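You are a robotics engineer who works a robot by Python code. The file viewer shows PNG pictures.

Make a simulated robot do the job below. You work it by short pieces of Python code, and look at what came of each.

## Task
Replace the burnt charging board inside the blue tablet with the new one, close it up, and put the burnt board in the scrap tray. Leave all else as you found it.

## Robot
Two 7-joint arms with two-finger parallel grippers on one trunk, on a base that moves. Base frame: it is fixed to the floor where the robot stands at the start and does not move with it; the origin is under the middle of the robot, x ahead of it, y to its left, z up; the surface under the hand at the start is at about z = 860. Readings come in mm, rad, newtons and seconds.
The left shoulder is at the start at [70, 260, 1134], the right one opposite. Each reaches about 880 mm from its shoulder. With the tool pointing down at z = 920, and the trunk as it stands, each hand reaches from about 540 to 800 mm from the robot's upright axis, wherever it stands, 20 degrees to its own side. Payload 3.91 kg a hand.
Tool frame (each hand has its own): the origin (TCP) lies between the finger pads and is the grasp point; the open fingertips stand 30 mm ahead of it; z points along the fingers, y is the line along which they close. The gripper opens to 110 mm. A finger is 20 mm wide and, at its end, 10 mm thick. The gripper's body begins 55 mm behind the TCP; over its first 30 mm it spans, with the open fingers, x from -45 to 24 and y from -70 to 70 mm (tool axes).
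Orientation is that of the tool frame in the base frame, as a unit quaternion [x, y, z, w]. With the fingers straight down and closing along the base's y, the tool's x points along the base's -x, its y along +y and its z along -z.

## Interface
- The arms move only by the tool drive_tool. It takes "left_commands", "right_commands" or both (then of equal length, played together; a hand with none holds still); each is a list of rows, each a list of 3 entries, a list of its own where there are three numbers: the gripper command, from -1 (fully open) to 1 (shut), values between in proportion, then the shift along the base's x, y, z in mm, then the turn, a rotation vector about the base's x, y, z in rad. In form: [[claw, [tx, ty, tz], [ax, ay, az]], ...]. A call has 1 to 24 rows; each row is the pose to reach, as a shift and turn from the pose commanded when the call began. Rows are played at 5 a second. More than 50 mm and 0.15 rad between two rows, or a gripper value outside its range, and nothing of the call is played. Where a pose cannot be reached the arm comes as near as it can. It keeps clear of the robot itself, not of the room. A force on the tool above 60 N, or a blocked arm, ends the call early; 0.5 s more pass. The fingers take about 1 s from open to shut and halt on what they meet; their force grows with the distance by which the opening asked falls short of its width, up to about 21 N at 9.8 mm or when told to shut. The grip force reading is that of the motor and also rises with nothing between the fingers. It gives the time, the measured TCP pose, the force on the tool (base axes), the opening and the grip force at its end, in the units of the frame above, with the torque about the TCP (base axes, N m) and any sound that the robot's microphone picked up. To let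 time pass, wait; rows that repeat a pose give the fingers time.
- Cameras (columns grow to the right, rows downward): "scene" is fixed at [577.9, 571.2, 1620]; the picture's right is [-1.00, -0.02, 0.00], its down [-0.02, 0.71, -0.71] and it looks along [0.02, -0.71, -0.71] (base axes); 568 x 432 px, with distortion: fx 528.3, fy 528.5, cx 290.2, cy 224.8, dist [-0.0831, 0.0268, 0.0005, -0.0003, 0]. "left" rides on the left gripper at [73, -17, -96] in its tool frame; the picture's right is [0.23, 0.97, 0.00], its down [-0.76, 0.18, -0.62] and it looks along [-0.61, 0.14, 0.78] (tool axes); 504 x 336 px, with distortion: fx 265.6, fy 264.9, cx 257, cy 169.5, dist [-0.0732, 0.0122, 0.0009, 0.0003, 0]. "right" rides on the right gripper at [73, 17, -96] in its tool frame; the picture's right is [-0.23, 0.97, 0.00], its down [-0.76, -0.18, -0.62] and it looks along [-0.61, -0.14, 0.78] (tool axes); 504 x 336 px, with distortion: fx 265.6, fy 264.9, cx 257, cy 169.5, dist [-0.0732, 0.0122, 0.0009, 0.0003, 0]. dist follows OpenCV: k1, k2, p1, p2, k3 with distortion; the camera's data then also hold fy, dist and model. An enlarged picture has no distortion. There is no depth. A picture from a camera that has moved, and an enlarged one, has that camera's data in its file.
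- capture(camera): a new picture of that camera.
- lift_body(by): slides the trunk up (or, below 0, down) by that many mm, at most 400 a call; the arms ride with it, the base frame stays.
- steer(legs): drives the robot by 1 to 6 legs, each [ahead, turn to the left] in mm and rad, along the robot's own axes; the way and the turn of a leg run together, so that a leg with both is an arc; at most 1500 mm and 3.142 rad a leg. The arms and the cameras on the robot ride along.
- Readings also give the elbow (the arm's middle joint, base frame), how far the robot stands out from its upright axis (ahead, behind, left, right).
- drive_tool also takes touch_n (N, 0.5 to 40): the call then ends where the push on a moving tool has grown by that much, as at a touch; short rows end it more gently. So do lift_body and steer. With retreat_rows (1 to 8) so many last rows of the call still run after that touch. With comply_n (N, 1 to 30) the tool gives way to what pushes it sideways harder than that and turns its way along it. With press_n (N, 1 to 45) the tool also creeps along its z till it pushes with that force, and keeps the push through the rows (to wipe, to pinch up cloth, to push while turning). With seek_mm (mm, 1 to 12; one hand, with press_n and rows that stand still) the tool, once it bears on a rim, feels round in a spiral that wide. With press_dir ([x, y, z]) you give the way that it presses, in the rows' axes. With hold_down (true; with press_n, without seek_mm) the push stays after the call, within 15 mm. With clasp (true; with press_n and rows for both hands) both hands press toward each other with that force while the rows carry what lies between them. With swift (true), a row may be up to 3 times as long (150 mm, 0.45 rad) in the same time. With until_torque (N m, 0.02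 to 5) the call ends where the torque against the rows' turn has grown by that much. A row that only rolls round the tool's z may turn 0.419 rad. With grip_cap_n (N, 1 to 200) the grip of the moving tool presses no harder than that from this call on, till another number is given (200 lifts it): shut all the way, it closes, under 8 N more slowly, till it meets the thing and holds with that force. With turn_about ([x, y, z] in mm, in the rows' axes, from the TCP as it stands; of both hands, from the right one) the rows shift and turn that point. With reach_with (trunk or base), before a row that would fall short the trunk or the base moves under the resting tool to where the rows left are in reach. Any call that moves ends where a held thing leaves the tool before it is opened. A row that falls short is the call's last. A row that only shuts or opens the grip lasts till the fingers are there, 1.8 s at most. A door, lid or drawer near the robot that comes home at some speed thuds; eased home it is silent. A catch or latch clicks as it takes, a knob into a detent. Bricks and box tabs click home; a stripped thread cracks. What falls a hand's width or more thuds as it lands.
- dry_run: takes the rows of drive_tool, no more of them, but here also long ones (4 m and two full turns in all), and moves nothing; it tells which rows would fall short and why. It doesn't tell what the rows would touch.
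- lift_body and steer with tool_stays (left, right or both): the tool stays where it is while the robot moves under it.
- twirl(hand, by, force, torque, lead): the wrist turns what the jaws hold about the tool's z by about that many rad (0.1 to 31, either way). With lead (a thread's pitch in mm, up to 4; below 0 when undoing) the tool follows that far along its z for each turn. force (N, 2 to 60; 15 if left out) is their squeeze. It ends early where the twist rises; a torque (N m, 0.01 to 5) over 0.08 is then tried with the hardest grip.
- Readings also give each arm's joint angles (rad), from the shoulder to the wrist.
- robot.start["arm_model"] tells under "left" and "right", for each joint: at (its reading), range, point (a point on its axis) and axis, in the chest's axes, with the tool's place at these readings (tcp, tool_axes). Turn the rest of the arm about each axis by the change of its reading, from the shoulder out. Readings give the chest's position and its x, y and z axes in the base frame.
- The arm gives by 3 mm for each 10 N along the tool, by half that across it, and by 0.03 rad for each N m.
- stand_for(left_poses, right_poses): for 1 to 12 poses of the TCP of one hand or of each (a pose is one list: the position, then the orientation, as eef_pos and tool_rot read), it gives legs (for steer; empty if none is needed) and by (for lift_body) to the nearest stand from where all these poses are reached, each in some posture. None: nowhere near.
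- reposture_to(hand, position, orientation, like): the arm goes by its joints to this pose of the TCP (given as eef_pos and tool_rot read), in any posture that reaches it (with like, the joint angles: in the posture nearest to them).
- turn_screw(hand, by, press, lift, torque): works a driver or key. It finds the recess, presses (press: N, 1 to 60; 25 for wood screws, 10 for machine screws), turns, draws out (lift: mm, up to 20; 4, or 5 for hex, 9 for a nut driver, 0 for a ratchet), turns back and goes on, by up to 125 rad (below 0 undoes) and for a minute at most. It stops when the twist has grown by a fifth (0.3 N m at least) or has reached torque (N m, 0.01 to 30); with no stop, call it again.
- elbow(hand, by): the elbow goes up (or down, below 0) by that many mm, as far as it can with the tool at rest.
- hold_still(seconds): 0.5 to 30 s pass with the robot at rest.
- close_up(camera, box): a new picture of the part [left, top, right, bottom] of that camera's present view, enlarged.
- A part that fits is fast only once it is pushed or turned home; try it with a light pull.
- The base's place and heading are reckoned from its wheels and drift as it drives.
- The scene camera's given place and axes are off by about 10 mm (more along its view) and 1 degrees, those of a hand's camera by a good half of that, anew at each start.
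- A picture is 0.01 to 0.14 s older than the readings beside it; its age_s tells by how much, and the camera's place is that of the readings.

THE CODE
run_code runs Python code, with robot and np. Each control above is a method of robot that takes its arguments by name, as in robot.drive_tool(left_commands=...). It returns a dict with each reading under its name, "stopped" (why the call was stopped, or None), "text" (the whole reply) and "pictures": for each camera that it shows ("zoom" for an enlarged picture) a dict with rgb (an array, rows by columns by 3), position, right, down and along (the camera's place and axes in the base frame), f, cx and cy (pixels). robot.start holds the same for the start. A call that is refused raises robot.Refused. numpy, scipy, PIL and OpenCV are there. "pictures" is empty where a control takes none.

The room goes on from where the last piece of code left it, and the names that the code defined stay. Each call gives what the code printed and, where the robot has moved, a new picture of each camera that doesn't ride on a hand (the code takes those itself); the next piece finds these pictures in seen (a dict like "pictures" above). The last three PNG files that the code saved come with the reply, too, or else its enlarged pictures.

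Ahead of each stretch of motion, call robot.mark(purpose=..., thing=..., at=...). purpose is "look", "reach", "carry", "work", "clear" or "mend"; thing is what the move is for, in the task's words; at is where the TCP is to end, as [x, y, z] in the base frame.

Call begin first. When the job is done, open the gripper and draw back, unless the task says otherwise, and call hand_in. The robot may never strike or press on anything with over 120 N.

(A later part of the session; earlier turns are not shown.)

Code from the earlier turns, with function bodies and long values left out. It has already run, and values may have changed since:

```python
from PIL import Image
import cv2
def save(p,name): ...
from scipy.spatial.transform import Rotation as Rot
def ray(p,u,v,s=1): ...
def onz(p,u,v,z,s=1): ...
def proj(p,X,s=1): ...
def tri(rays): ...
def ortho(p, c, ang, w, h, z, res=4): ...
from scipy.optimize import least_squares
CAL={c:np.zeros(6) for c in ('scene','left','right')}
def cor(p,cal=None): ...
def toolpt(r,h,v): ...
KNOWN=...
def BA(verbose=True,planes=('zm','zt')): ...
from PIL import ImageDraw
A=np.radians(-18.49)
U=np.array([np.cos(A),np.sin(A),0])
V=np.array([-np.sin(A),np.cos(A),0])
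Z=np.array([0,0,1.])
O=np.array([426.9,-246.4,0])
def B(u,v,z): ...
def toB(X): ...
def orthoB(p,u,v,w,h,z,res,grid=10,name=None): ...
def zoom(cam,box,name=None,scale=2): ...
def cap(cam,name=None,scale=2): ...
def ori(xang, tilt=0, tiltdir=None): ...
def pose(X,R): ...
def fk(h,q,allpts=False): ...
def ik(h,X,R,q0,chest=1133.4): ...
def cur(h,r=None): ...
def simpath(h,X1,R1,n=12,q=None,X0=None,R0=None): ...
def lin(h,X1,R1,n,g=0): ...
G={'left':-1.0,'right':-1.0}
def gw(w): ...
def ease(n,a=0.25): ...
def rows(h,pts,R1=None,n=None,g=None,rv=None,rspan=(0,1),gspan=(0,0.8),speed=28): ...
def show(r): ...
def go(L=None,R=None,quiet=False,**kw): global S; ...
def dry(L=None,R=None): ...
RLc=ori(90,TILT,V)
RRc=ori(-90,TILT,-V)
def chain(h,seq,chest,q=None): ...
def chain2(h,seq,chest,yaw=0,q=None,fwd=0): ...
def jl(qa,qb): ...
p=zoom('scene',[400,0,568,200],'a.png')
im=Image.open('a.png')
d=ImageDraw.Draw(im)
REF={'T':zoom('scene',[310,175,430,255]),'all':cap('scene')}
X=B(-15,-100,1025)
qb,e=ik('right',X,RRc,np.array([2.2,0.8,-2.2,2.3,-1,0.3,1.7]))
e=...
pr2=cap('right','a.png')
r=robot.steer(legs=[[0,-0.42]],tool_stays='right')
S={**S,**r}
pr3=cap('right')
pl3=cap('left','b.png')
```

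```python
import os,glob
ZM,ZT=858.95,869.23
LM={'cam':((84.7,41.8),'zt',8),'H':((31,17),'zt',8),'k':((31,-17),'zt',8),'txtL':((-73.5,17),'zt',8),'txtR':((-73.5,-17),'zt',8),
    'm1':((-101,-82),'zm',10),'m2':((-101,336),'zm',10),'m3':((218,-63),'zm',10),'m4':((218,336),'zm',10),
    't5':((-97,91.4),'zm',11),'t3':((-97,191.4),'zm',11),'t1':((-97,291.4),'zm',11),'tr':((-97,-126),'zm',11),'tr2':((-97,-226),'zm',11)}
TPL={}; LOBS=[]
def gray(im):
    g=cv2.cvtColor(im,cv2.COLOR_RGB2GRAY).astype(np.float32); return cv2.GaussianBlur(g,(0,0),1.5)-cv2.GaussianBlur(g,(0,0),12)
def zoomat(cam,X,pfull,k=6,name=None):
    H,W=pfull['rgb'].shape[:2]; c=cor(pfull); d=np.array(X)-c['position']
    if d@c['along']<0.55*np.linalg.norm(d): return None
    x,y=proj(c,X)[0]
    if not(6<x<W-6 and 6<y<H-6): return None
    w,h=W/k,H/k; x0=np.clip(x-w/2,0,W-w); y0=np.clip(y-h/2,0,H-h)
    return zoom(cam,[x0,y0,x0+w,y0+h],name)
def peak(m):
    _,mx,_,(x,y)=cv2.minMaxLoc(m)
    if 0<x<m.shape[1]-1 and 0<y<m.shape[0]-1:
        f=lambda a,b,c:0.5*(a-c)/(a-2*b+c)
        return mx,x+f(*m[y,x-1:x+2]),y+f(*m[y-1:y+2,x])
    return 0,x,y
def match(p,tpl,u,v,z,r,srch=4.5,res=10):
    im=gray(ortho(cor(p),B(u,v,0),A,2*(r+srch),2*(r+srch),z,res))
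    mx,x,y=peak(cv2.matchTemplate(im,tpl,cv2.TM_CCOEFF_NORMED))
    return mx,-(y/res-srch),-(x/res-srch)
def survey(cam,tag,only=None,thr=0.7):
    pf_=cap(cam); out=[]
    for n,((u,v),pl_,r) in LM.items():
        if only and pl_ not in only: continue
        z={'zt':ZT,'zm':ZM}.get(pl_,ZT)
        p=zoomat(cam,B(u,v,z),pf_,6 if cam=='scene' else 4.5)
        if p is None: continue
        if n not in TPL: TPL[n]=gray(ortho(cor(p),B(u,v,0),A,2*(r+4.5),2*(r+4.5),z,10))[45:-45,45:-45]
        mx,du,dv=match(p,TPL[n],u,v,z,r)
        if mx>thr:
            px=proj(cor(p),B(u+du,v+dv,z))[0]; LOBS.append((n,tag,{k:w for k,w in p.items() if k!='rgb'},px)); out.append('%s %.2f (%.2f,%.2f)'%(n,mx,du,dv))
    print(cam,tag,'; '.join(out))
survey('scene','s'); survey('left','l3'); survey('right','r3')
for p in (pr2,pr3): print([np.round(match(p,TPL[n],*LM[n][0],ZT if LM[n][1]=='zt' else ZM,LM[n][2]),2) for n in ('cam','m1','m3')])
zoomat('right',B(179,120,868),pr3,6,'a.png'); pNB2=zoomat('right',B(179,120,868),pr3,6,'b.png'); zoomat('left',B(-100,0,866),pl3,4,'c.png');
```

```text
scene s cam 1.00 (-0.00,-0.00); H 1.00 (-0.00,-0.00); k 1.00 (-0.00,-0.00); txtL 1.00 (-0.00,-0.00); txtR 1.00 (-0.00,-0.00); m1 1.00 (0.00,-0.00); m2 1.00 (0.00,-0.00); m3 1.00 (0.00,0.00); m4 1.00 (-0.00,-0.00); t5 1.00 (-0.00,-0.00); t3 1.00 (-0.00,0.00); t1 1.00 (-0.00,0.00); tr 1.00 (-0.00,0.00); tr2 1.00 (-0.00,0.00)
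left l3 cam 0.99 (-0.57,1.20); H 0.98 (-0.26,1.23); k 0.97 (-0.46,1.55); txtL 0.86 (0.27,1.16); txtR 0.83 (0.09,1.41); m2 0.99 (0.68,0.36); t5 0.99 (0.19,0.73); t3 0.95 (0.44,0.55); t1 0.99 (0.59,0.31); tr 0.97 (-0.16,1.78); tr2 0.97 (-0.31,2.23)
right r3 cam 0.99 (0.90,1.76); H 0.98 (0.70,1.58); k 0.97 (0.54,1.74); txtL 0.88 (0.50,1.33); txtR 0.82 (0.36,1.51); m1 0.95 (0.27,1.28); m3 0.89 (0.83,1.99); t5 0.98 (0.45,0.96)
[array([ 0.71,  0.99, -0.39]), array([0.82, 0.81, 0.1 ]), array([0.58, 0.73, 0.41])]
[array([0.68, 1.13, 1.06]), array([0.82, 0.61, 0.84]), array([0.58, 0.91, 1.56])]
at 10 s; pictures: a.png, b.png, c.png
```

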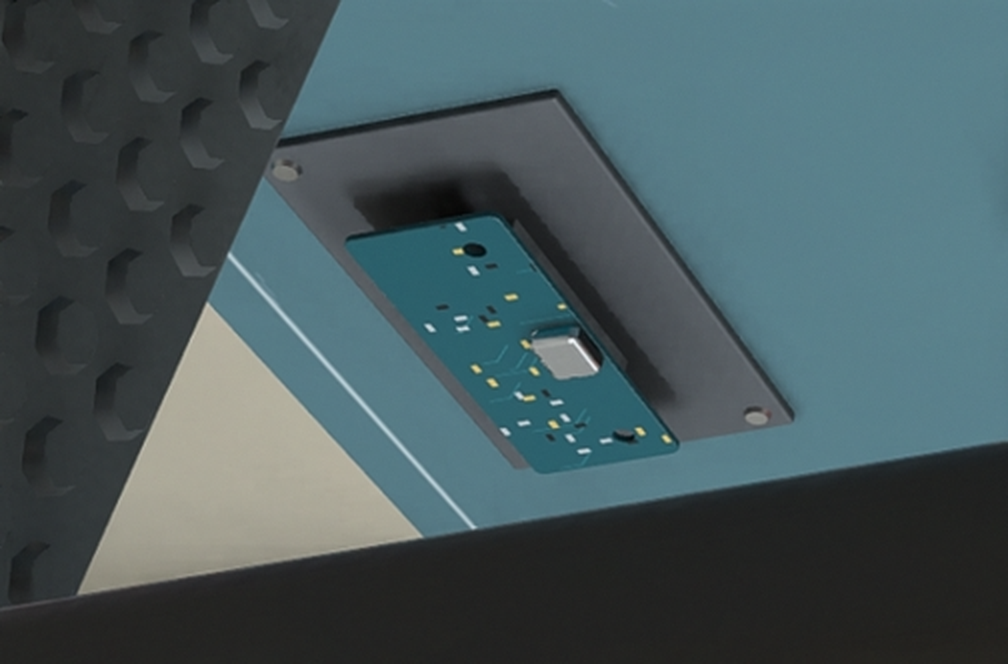

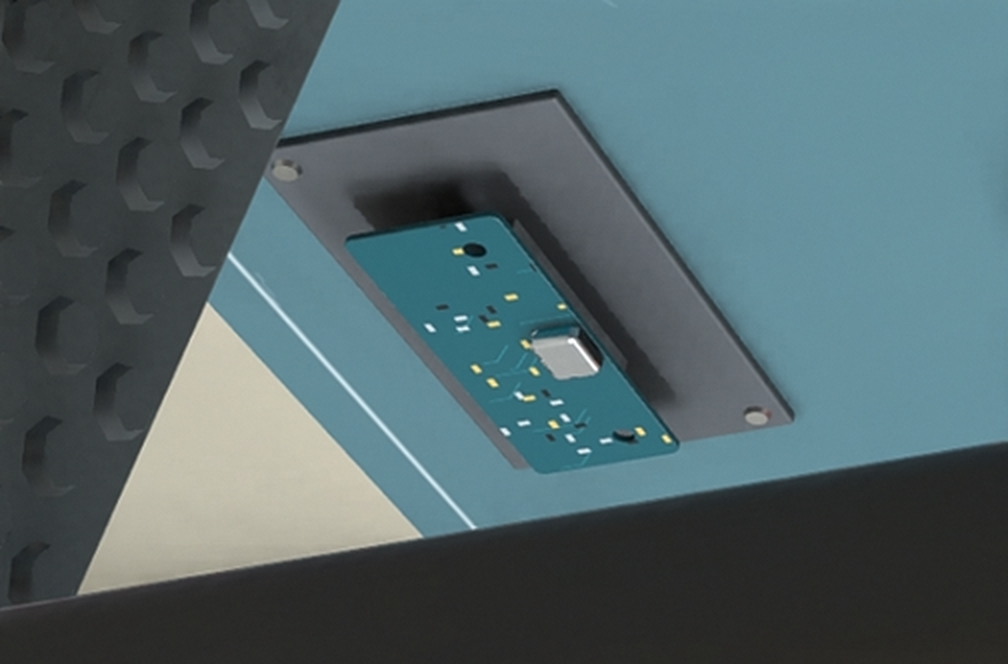

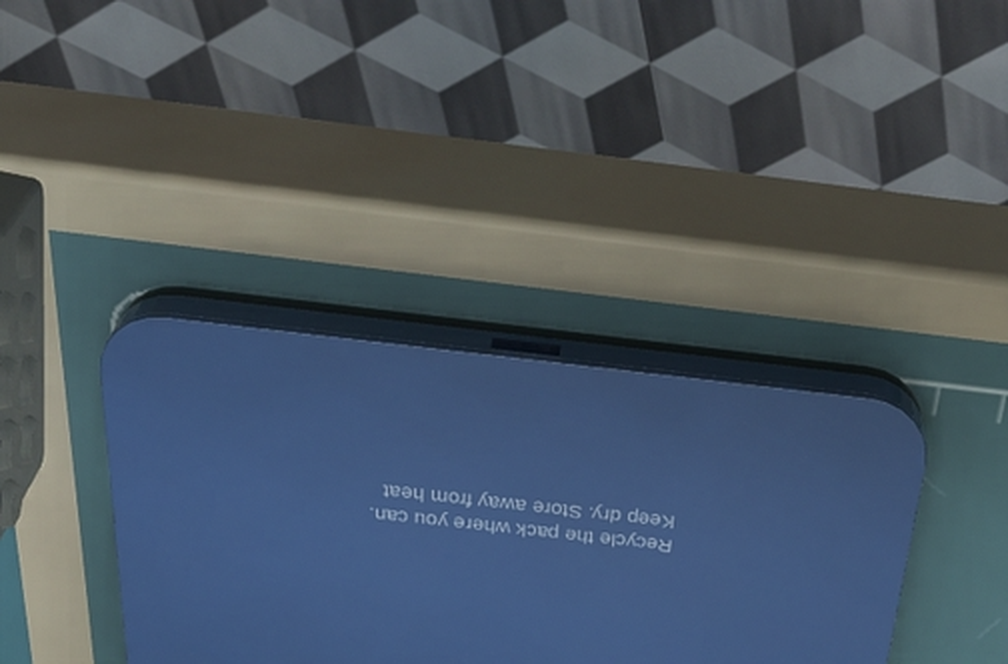

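```python
def clean():
    for f in glob.glob('*_zoom.png'): os.remove(f)
rv=(RLc*cur('left')[1].inv()).as_rotvec(); a=np.linalg.norm(rv); rvL=rv/a*(a-2*np.pi); print(rvL)
L=rows('left',[B(-110,90,1020),B(-15,83,930)],rv=rvL,n=22,g=gw(80)); R=rows('right',[B(-15,-81,930)],RRc,n=22,g=gw(80))
t=robot.dry_run(left_commands=L,right_commands=R)['text']; print(t)
if 'every row' in t:
    robot.mark(purpose='reach',thing='back cover of the blue tablet',at=B(-15,83,930).tolist())
    go(L,R,swift=True)
    print(S['left_joint angles'],S['right_joint angles'],S['chest position'])
    survey('left','l4'); survey('right','r4')
    pl4=cap('left','a.png'); pr4=cap('right','b.png'); S4=dict(S)
```

```text
[0.23 0.09 4.8 ]
every row is in reach
t 14.9 stopped: None
left tcp [-13.08  83.57 930.2 ] tip [-13.04  81.47 900.27] xang 90.00 lean [-0.08  4.01] F [ 0.41 -0.6  -0.5 ] T [-0.    0.01  0.  ] w 79.4 gf 0.3
right tcp [-13.74 -81.25 930.5 ] tip [-13.56 -79.24 900.57] xang -89.82 lean [-0.36 -3.83] F [ 0.03 -0.09 -0.4 ] T [ 0.    0.02 -0.01] w 79.5 gf 0.0
  >> left joints allow a turn about the tool's z of: [5.061, -1.222]
  >> right joints allow a turn about the tool's z of: [1.571, -4.538]
[1.913, 0.124, -1.843, 1.841, -1.19, 0.25, 1.824] [2.039, 0.333, -2.072, 1.955, -1.026, 0.286, 1.503] [-0.8, -1.0, 1133.9]
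left l4 H 0.97 (-1.29,0.38); k 0.97 (-1.54,0.78); t5 0.98 (-0.97,-0.08)
right r4 cam 0.98 (-0.91,1.12); H 0.97 (-0.61,1.14); k 0.97 (-0.72,1.62); m1 0.95 (0.02,1.63)
at 15 s; pictures: scene, a.png, b.png
```

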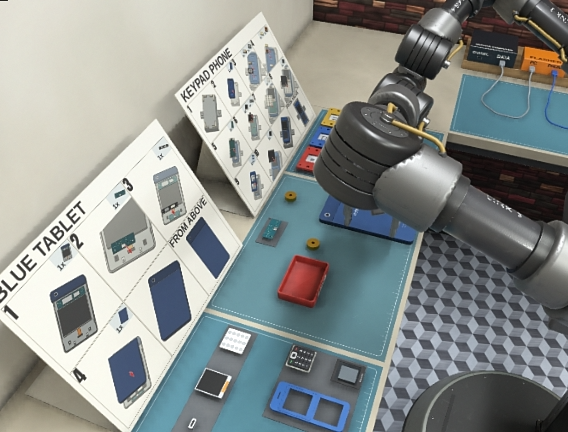

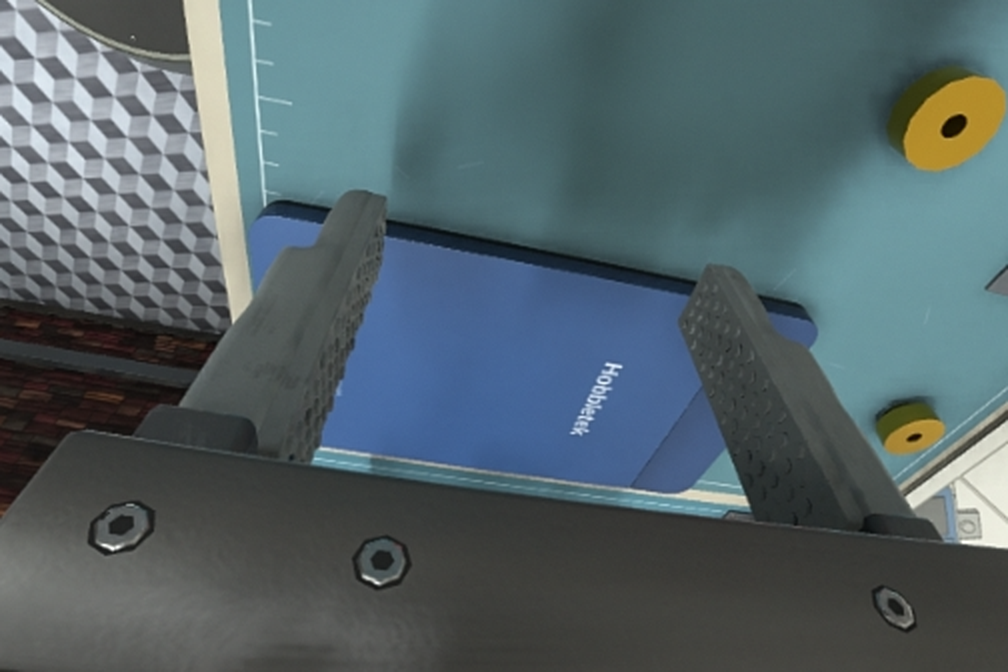

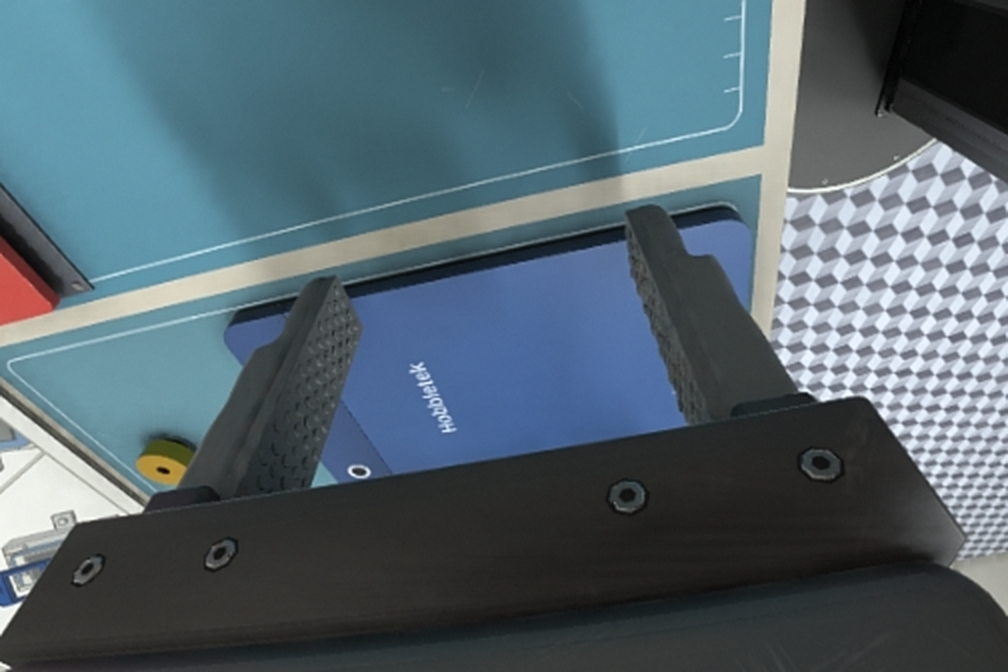

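```python
VIEW={}
def cor(p,cal=None,view=None):
    c=(cal or CAL)[p['cam']]
    M=np.stack([p['right'],p['down'],p['along']],1).astype(float)
    q=dict(p); q['position']=np.array(p['position'])+M@c[3:6]
    M2=M@Rot.from_rotvec(c[:3]).as_matrix()
    if view is None: view=p.get('view')
    if view is not None:
        M2=Rot.from_rotvec(view[:3]).as_matrix()@M2; q['position']=q['position']+view[3:]
    q['right'],q['down'],q['along']=M2.T
    return q
TIPS=[(p,u,v,X) for p,u,v,X in KNOWN[2:]]
def BA2(verbose=True):
    cams=list(CAL); names=sorted({o[0] for o in LOBS}); tags=sorted({o[1] for o in LOBS if o[2]['cam']!='scene'})
    x0=np.concatenate([CAL[c] for c in cams]+[[ZM,ZT]]+[B(*LM[n][0],0)[:2] for n in names]+[np.zeros(6*len(tags))])
    k1=20+2*len(names); cs0=CAL0['scene']
    def res(x,split=False):
        cal={c:x[6*i:6*i+6] for i,c in enumerate(cams)}; zz={'zm':x[18],'zt':x[19]}; out=[]
        P={n:np.r_[x[20+2*i:22+2*i],zz[LM[n][1]]] for i,n in enumerate(names)}; Vw={t:x[k1+6*i:k1+6*i+6] for i,t in enumerate(tags)}; er=[]
        for n,t,p,px in LOBS:
            q=cor(p,cal,Vw.get(t)); d=np.linalg.norm(P[n]-q['position']); e=(proj(q,P[n])[0]-px)/p['f']*d; out.append(e/0.08); er.append(np.linalg.norm(e))
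        for p,u,v,X in TIPS:
            q=cor(p,cal); d=np.linalg.norm(X-q['position']); e=(proj(q,X,2)[0]-[u,v])/(2*p['f'])*d; out.append(e/0.7)
            if split: print('tip',p['cam'],e)
        for t in tags: out+= [Vw[t][:3]/0.0015,Vw[t][3:]/0.4]
        out.append([(np.linalg.norm(P['t5']-P['t1'])-200)/0.3])
        for c in cams: out+=[(cal[c][:3]-CAL0[c][:3])/0.006,(cal[c][3:]-CAL0[c][3:])/(6 if c=='scene' else 2)]
        if split: return cal,zz,P,Vw,er
        return np.concatenate(out)
    s=least_squares(res,x0,loss='soft_l1',x_scale='jac'); cal,zz,P,Vw,er=res(s.x,True); CAL.update(cal); VIEW.update(Vw)
    sd=np.sqrt(np.diag(np.linalg.inv(s.jac.T@s.jac)))
    for i,c in enumerate(cams): print(c,np.degrees(cal[c][:3]),cal[c][3:],'sd',np.degrees(sd[6*i:6*i+3]),sd[6*i+3:6*i+6])
    print(zz,sd[18:20],'rms',np.sqrt(np.mean(np.square(er))))
    for t in tags: print(t,np.degrees(Vw[t][:3]),Vw[t][3:])
    print({n:(toB(P[n])[:2]-LM[n][0]).round(2).tolist() for n in names})
    return zz,P
CAL0={c:CAL[c].copy() for c in CAL}
zz,P=BA2()
```

```text
tip left [1.1  0.67]
tip left [-1.64  0.31]
tip right [-0.32 -0.11]
tip right [0.13 0.3 ]
scene [ 1.2   0.29 -0.44] [-8.71  6.72 -7.35] sd [0.05 0.11 0.11] [2.36 1.3  1.94]
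left [-0.59  0.19  0.33] [-7.92 -1.93 11.54] sd [0.09 0.13 0.13] [0.69 0.56 0.82]
right [0.23 0.64 0.81] [ 6.87 -1.12 -1.72] sd [0.1  0.13 0.13] [0.57 0.53 0.76]
{'zm': np.float64(858.8189755277117), 'zt': np.float64(869.2385646418714)} [0.81 0.81] rms 0.027097136208784
l3 [-0.03  0.01 -0.03] [-0.22 -0.2  -0.07]
l4 [ 0.02 -0.04  0.04] [0.39 0.26 0.05]
r3 [-0.    0.04  0.02] [-0.05  0.44 -0.59]
r4 [ 0.   -0.03 -0.02] [-0.05 -0.6   0.61]
{'H': [-0.11, 1.49], 'cam': [-0.07, 1.57], 'k': [-0.25, 1.7], 'm1': [-0.32, 1.48], 'm2': [0.13, 0.99], 'm3': [-0.41, 2.04], 'm4': [0.52, 1.15], 't1': [0.09, 0.93], 't3': [-0.01, 1.01], 't5': [-0.17, 1.06], 'tr': [-0.38, 1.67], 'tr2': [-0.48, 1.92], 'txtL': [-0.12, 1.36], 'txtR': [-0.23, 1.54]}
at 15 s; pictures: none, as the robot has not moved
```

```python
O=O-0.2*U+1.55*V; ZM,ZT=858.8,869.24
def tcp_for_tip(X,R): return np.array(X)-30*R.as_matrix()[:,2]
XL=tcp_for_tip(B(-15,72.5,863.4),RLc); XR=tcp_for_tip(B(-15,-72.5,863.4),RRc)
robot.mark(purpose='reach',thing='back cover of the blue tablet',at=XL.tolist())
go(rows('left',[XL],RLc,n=6),rows('right',[XR],RRc,n=6))
pl5=cap('left'); pr5=cap('right')
survey('left','l5'); survey('right','r5')
pa1=zoom('left',[130,70,250,150],'a.png'); pa2=zoom('right',[130,120,230,190],'b.png'); pa3=zoom('scene',[325,195,420,267],'c.png'); clean()
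```

```text
t 16.4 stopped: None
left tcp [-15.59  74.68 892.3 ] tip [-15.55  72.58 862.37] xang 89.84 lean [-0.07  4.01] F [ 0.25 -0.44 -0.5 ] T [-0.02 -0.02 -0.02] w 79.4 gf 0.0
right tcp [-15.1  -74.68 893.7 ] tip [-15.32 -72.52 863.78] xang -90.01 lean [ 0.42 -4.11] F [-0.63 -0.32  0.4 ] T [0. 0. 0.] w 79.5 gf 0.1
  >> left joints allow a turn about the tool's z of: [5.061, -1.222]
  >> right joints allow a turn about the tool's z of: [1.571, -4.538]
left l5 H 0.98 (0.38,-1.78); k 0.97 (0.27,-1.58); t5 0.98 (0.38,-2.38)
right r5 k 0.97 (-0.24,-0.88); m1 0.95 (0.29,-0.62)
at 16 s; pictures: scene, a.png, b.png, c.png
```

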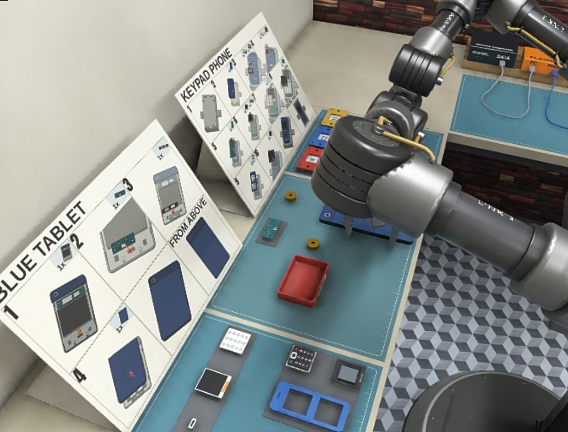

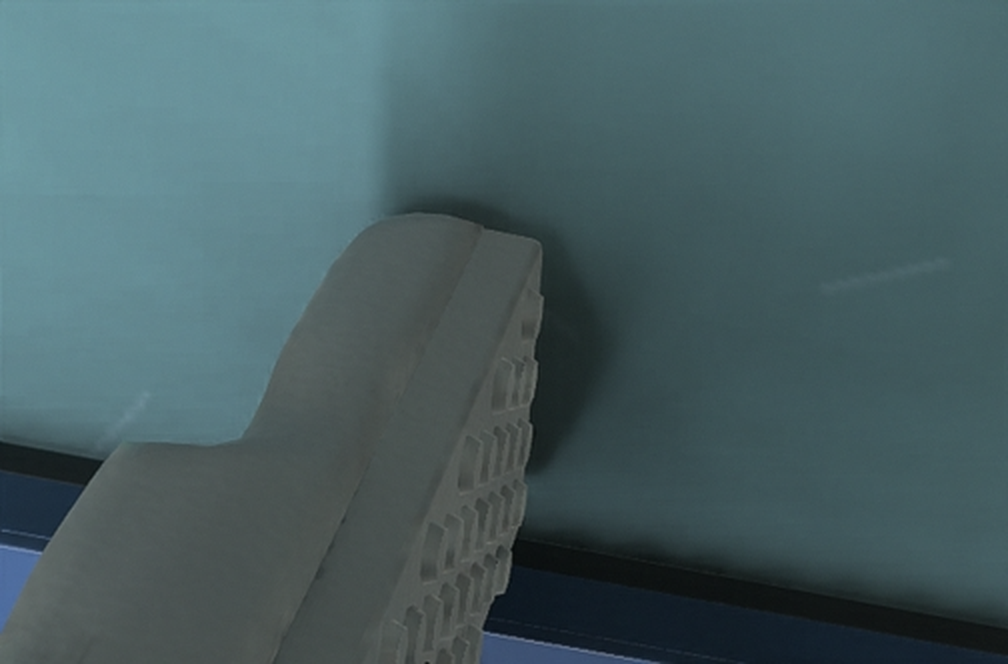

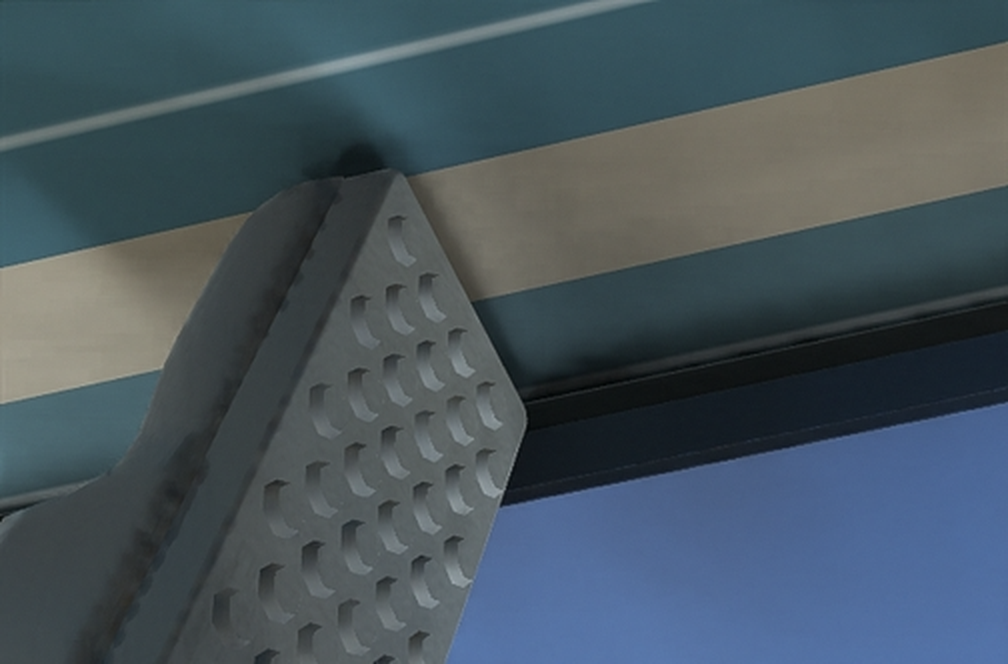

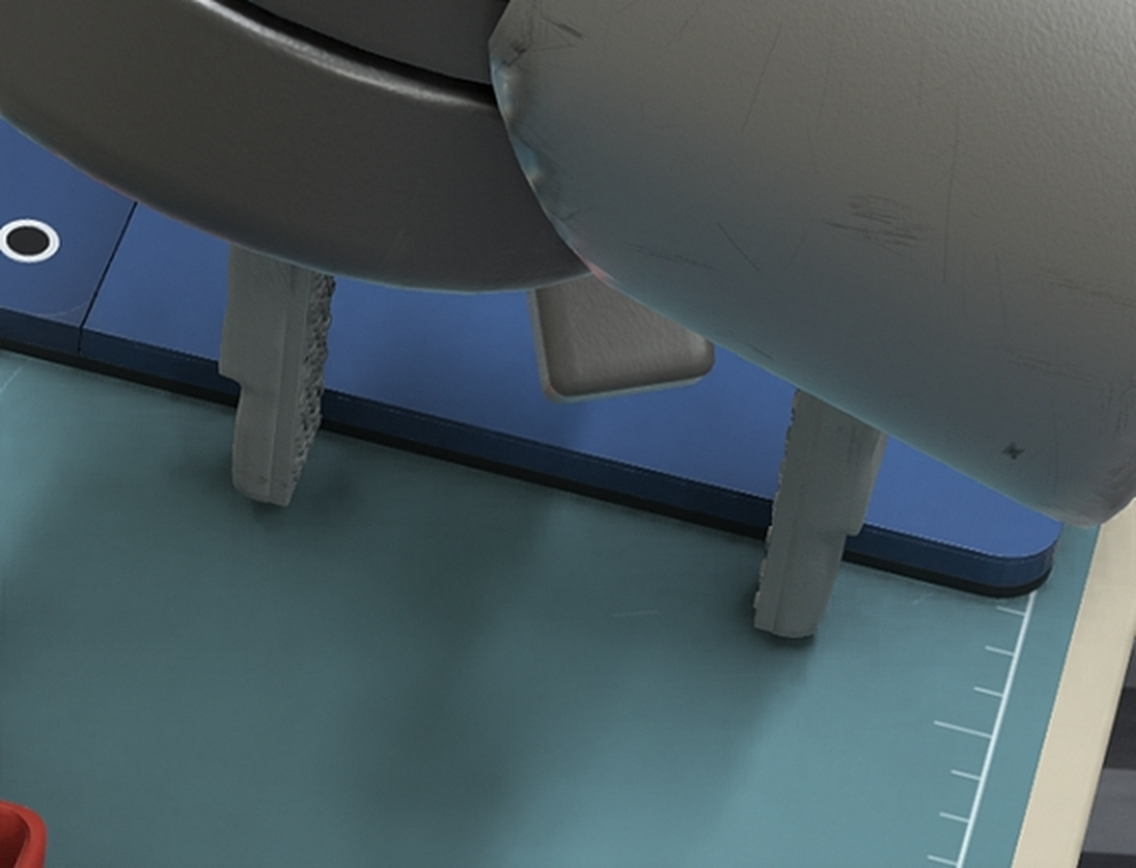

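```python
def D(u,v,z): return u*U+v*V+z*Z
def rel(h,d,n=2,g=None,rv=None,**k): return rows(h,[cur(h)[0]+np.array(d)],n=n,g=g,rv=np.zeros(3) if rv is None else rv,**k)
def still(h,n): return [[G[h],[0,0,0],[0,0,0]] for _ in range(n)]
robot.mark(purpose='reach',thing='back cover of the blue tablet',at=B(-15,72,893.4).tolist())
go(rel('left',D(0.3,-3.4,1.2)),rel('right',D(0,1.3,-0.1)))
mid=(B(-15,0,866)-cur('right')[0]).tolist()
r=go(still('left',6),still('right',6),clasp=True,press_n=20,turn_about=mid)
pa1=zoom('left',[300,110,400,190],'a.png'); pa2=zoom('right',[130,120,230,190],'b.png'); pa3=zoom('scene',[325,195,420,267],'c.png')
survey('scene','s',only=['zt']); clean()
```

```text
t 17.1 stopped: None
left tcp [-13.82  71.26 893.4 ] tip [-13.78  69.17 863.47] xang 89.84 lean [-0.07  4.01] F [-0.13  0.38  0.6 ] T [-0.05  0.   -0.01] w 79.4 gf 0.0
right tcp [-16.11 -72.27 893.3 ] tip [-16.29 -70.15 863.38] xang -90.01 lean [ 0.33 -4.05] F [ 0.03 -0.09  0.6 ] T [0.01 0.   0.03] w 79.5 gf 0.1
  >> left joints allow a turn about the tool's z of: [5.061, -1.222]
  >> right joints allow a turn about the tool's z of: [1.571, -4.538]
t 18.5 stopped: None
left tcp [-14.35  70.03 894.4 ] tip [-14.24  68.84 864.42] xang 90.00 lean [-0.2   2.27] F [ 1.66 19.64  0.  ] T [ 0.52 -0.27 -0.14] w 79.4 gf 0.1
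right tcp [-16.68 -70.57 894.1 ] tip [-16.92 -69.14 864.13] xang -90.01 lean [ 0.44 -2.72] F [ -0.9  -20.65   2.5 ] T [-0.52  0.05  0.09] w 79.5 gf 0.0
  >> left_mean force: [5.05, 15.72, 0.57]
  >> right_mean force: [-5.62, -15.89, 1.89]
  >> left joints allow a turn about the tool's z of: [5.061, -1.222]
  >> right joints allow a turn about the tool's z of: [1.571, -4.538]
scene s cam 1.00 (0.22,-0.10); H 0.80 (0.10,0.01)
at 19 s; pictures: scene, a.png, b.png, c.png
```

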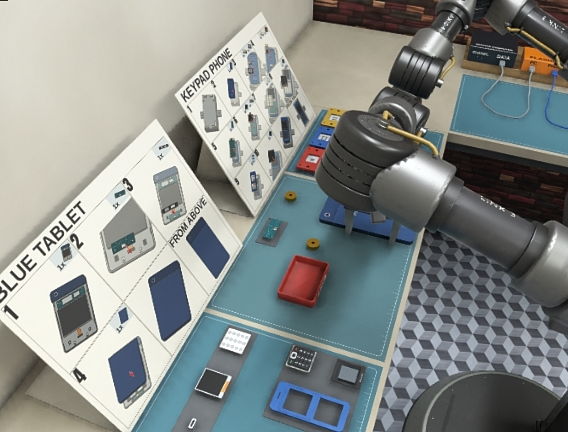

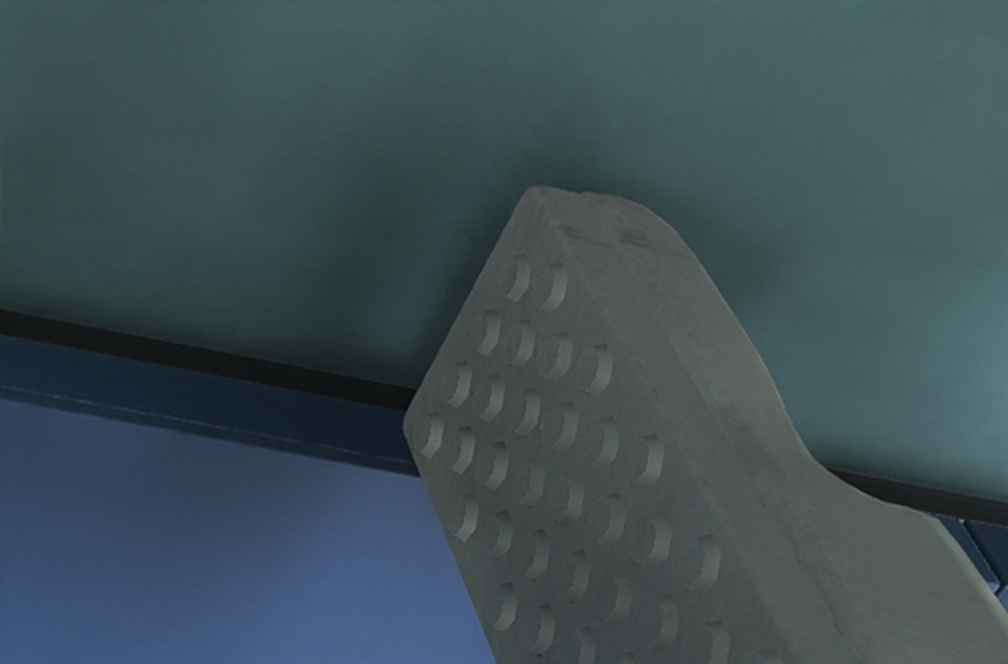

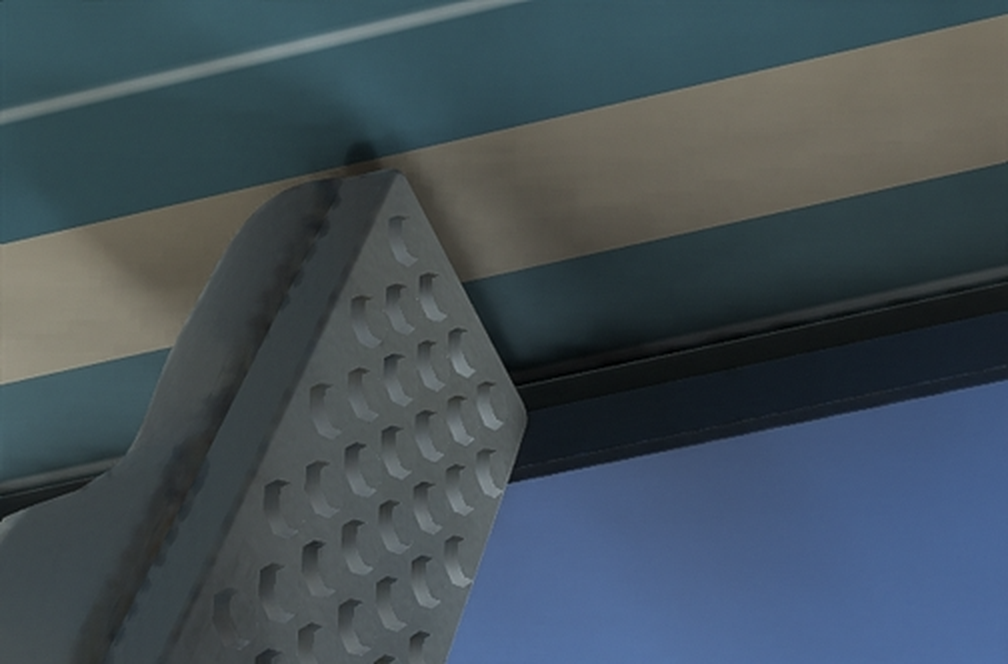

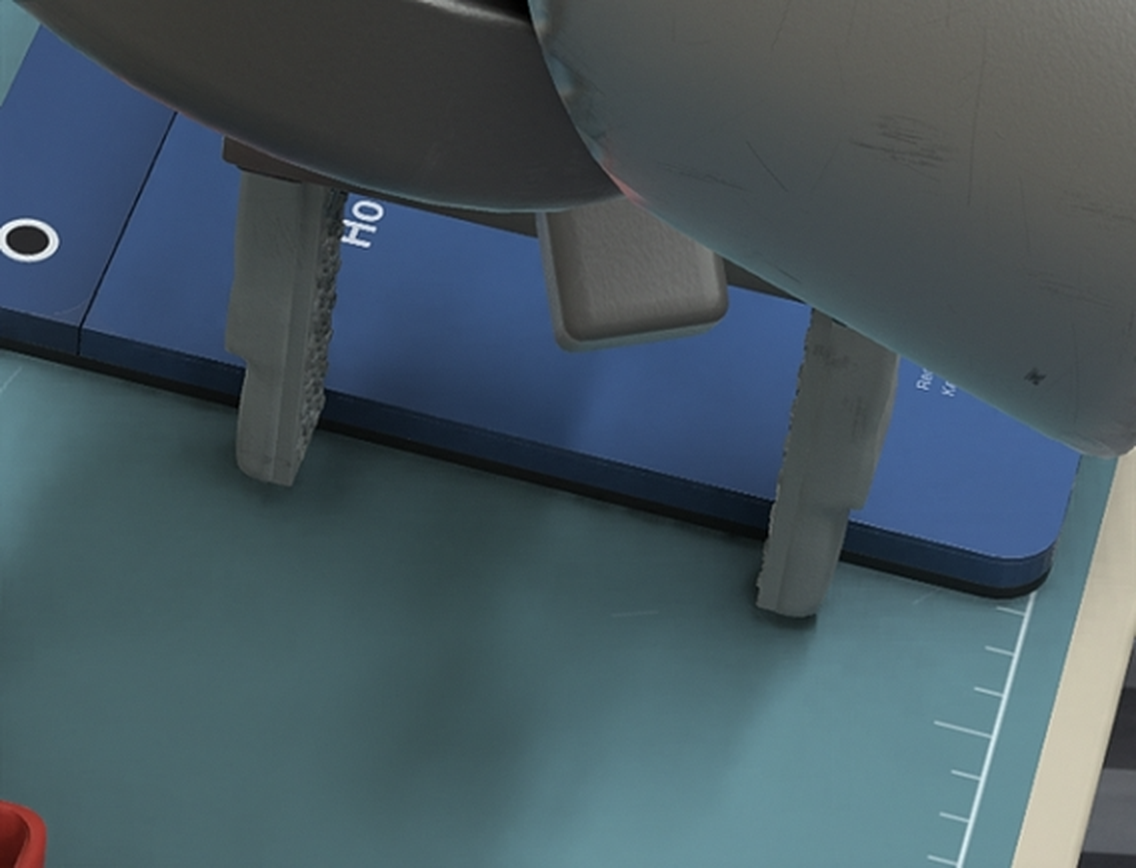

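```python
SCL=dict(S); REF['l_clasp']=cap('left'); REF['r_clasp']=cap('right')
REF['l_cz']=[zoom('left',b) for b in ([40,80,200,190],[200,110,360,220],[340,130,500,240])]
REF['r_cz']=[zoom('right',b) for b in ([10,140,170,250],[160,120,320,230],[310,80,470,190])]
robot.mark(purpose='work',thing='back cover of the blue tablet',at=(cur('left')[0]+[0,0,9]).tolist())
def both(d,n): 
    return rel('left',d,n),rel('right',d,n)
def cmid(): return ((cur('left')[0]-cur('right')[0])/2-[0,0,28]).tolist()
r=go(*both(D(0,0,9),7),clasp=True,press_n=20,turn_about=cmid())
cap('left','a.png'); cap('right','b.png'); pa3=zoom('scene',[315,190,425,270],'c.png')
survey('scene','x',only=['zt']); clean()
```

```text
t 20.2 stopped: None
left tcp [-15.08  70.95 901.9 ] tip [-15.14  69.73 871.92] xang 90.01 lean [0.12 2.32] F [-0.02 20.24 -1.  ] T [ 0.56  0.02 -0.13] w 79.4 gf 0.1
right tcp [-15.48 -71.64 900.3 ] tip [-15.82 -70.36 870.33] xang -90.17 lean [ 0.64 -2.44] F [ -0.26 -20.97  -1.4 ] T [-0.56  0.09  0.15] w 79.5 gf 0.0
  >> left joints allow a turn about the tool's z of: [5.061, -1.222]
  >> right joints allow a turn about the tool's z of: [1.571, -4.538]
scene x
at 20 s; pictures: scene, a.png, b.png, c.png
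```

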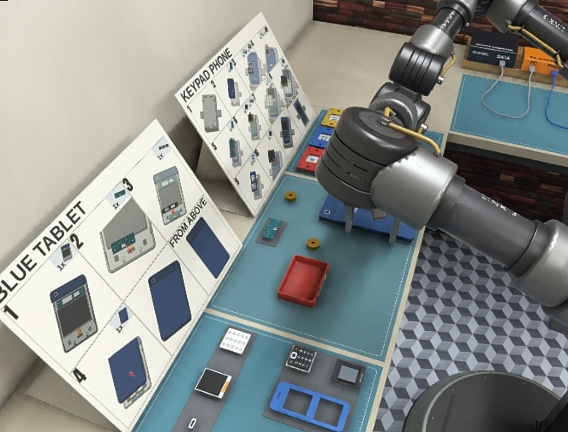

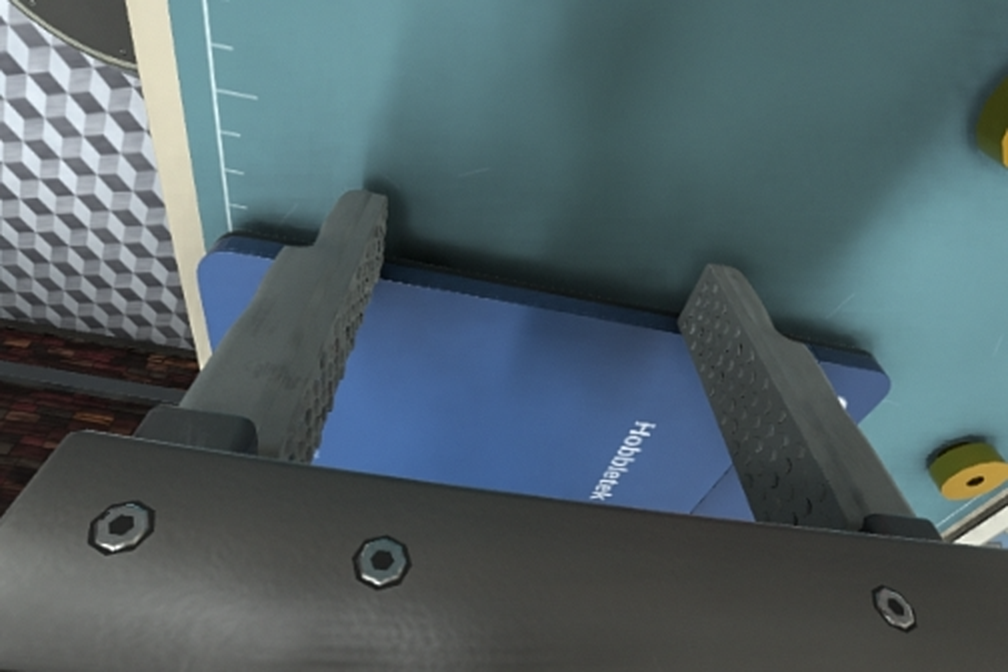

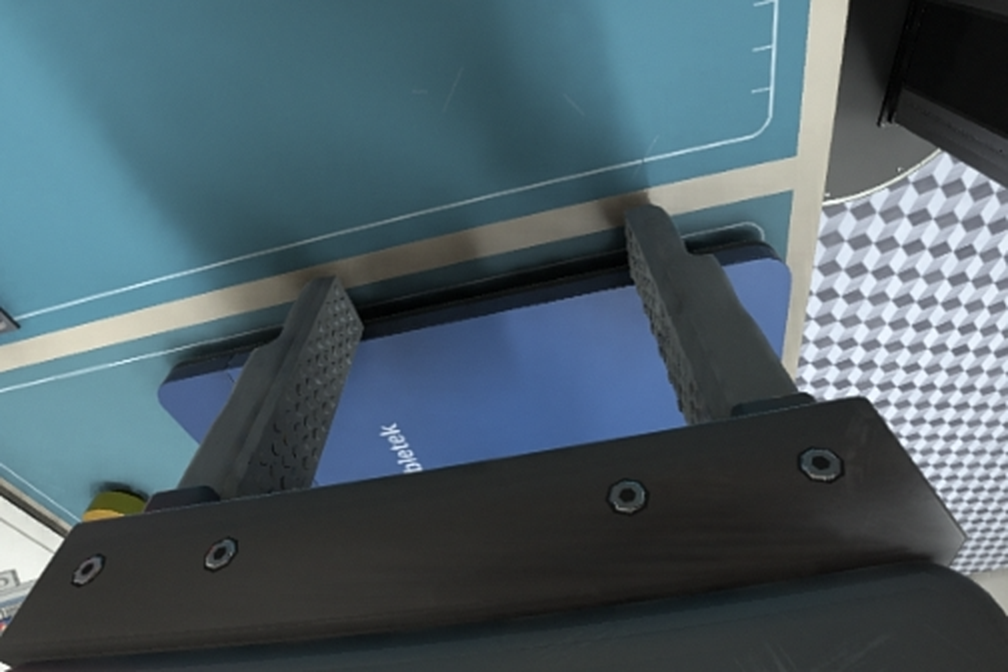

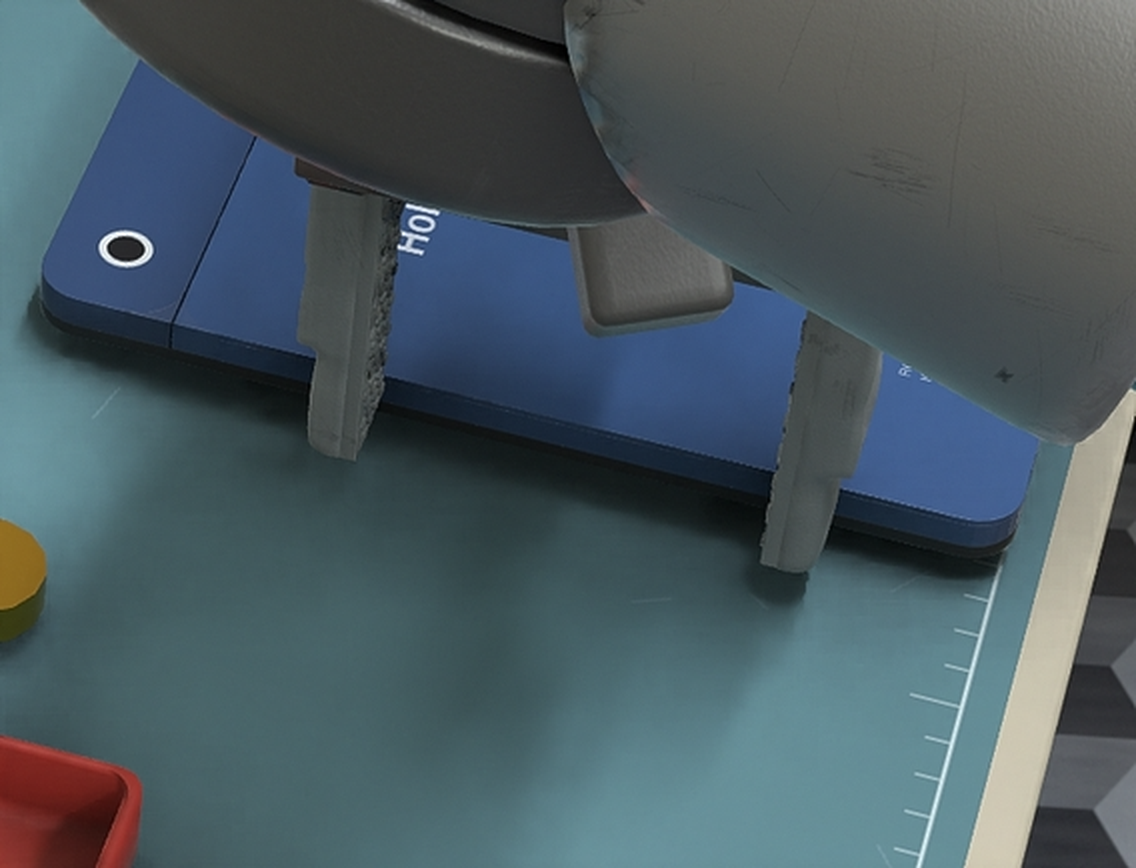

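```python
robot.mark(purpose='mend',thing='blue tablet',at=(cur('left')[0]-[0,0,8]).tolist())
r=go(*both(D(0,0,-8),5),clasp=True,press_n=20,turn_about=cmid())
def relp(h,ds,n,g=None,rv=None,**k):
    X=cur(h)[0]; return rows(h,[X+np.array(d) for d in ds],n=n,g=g,rv=np.zeros(3) if rv is None else rv,**k)
def mk(h,lst):
    return [[float(g),np.array(d,float).tolist(),np.array(rv,float).tolist()] for g,d,rv in lst]
robot.mark(purpose='reach',thing='back cover of the blue tablet',at=B(65,75,893.5).tolist())
def slide(s):
    rv=np.cross(Z,s*V)*np.radians(1)
    out=[(gw(80),D(0,3.5*s,0),[0,0,0]),(gw(80),D(0,7*s,0),[0,0,0])]
    for k,e in enumerate(ease(6)): out.append((gw(80-65*min(1,(k+1)/4)),D(80*e,(7+2*np.sin(np.pi*e))*s,0),rv*e))
    return mk('',out)
r=go(slide(1),slide(-1))
survey('scene','x',only=['zt']); cap('left','a.png'); cap('right','b.png'); pa3=zoom('scene',[300,180,410,260],'c.png'); clean()
```

```text
t 21.7 stopped: None
left tcp [-13.91  70.28 894.4 ] tip [-13.93  69.12 864.42] xang 90.01 lean [0.05 2.22] F [-0.59 20.68 -0.9 ] T [ 0.56 -0.12 -0.11] w 79.4 gf 0.1
right tcp [-15.29 -71.26 893.6 ] tip [-15.63 -69.98 863.63] xang -90.01 lean [ 0.64 -2.44] F [  0.21 -19.23   0.4 ] T [-0.55  0.02  0.16] w 79.5 gf 0.2
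  >> left joints allow a turn about the tool's z of: [5.061, -1.222]
  >> right joints allow a turn about the tool's z of: [1.571, -4.538]
t 23.7 stopped: None
left tcp [ 63.88  72.26 895.7 ] tip [ 63.78  69.96 865.79] xang 90.17 lean [0.18 4.38] F [0.09 5.41 0.  ] T [ 0.17 -0.04  0.01] w 15.0 gf 0.1
right tcp [ 64.21 -73.46 894.9 ] tip [ 63.85 -70.99 865.  ] xang -90.02 lean [ 0.69 -4.73] F [-0.37 -5.5   0.  ] T [-0.18 -0.01 -0.01] w 15.1 gf 0.1
  >> left joints allow a turn about the tool's z of: [4.887, -1.571]
  >> right joints allow a turn about the tool's z of: [1.745, -4.363]
scene x
at 24 s; pictures: scene, a.png, b.png, c.png
```

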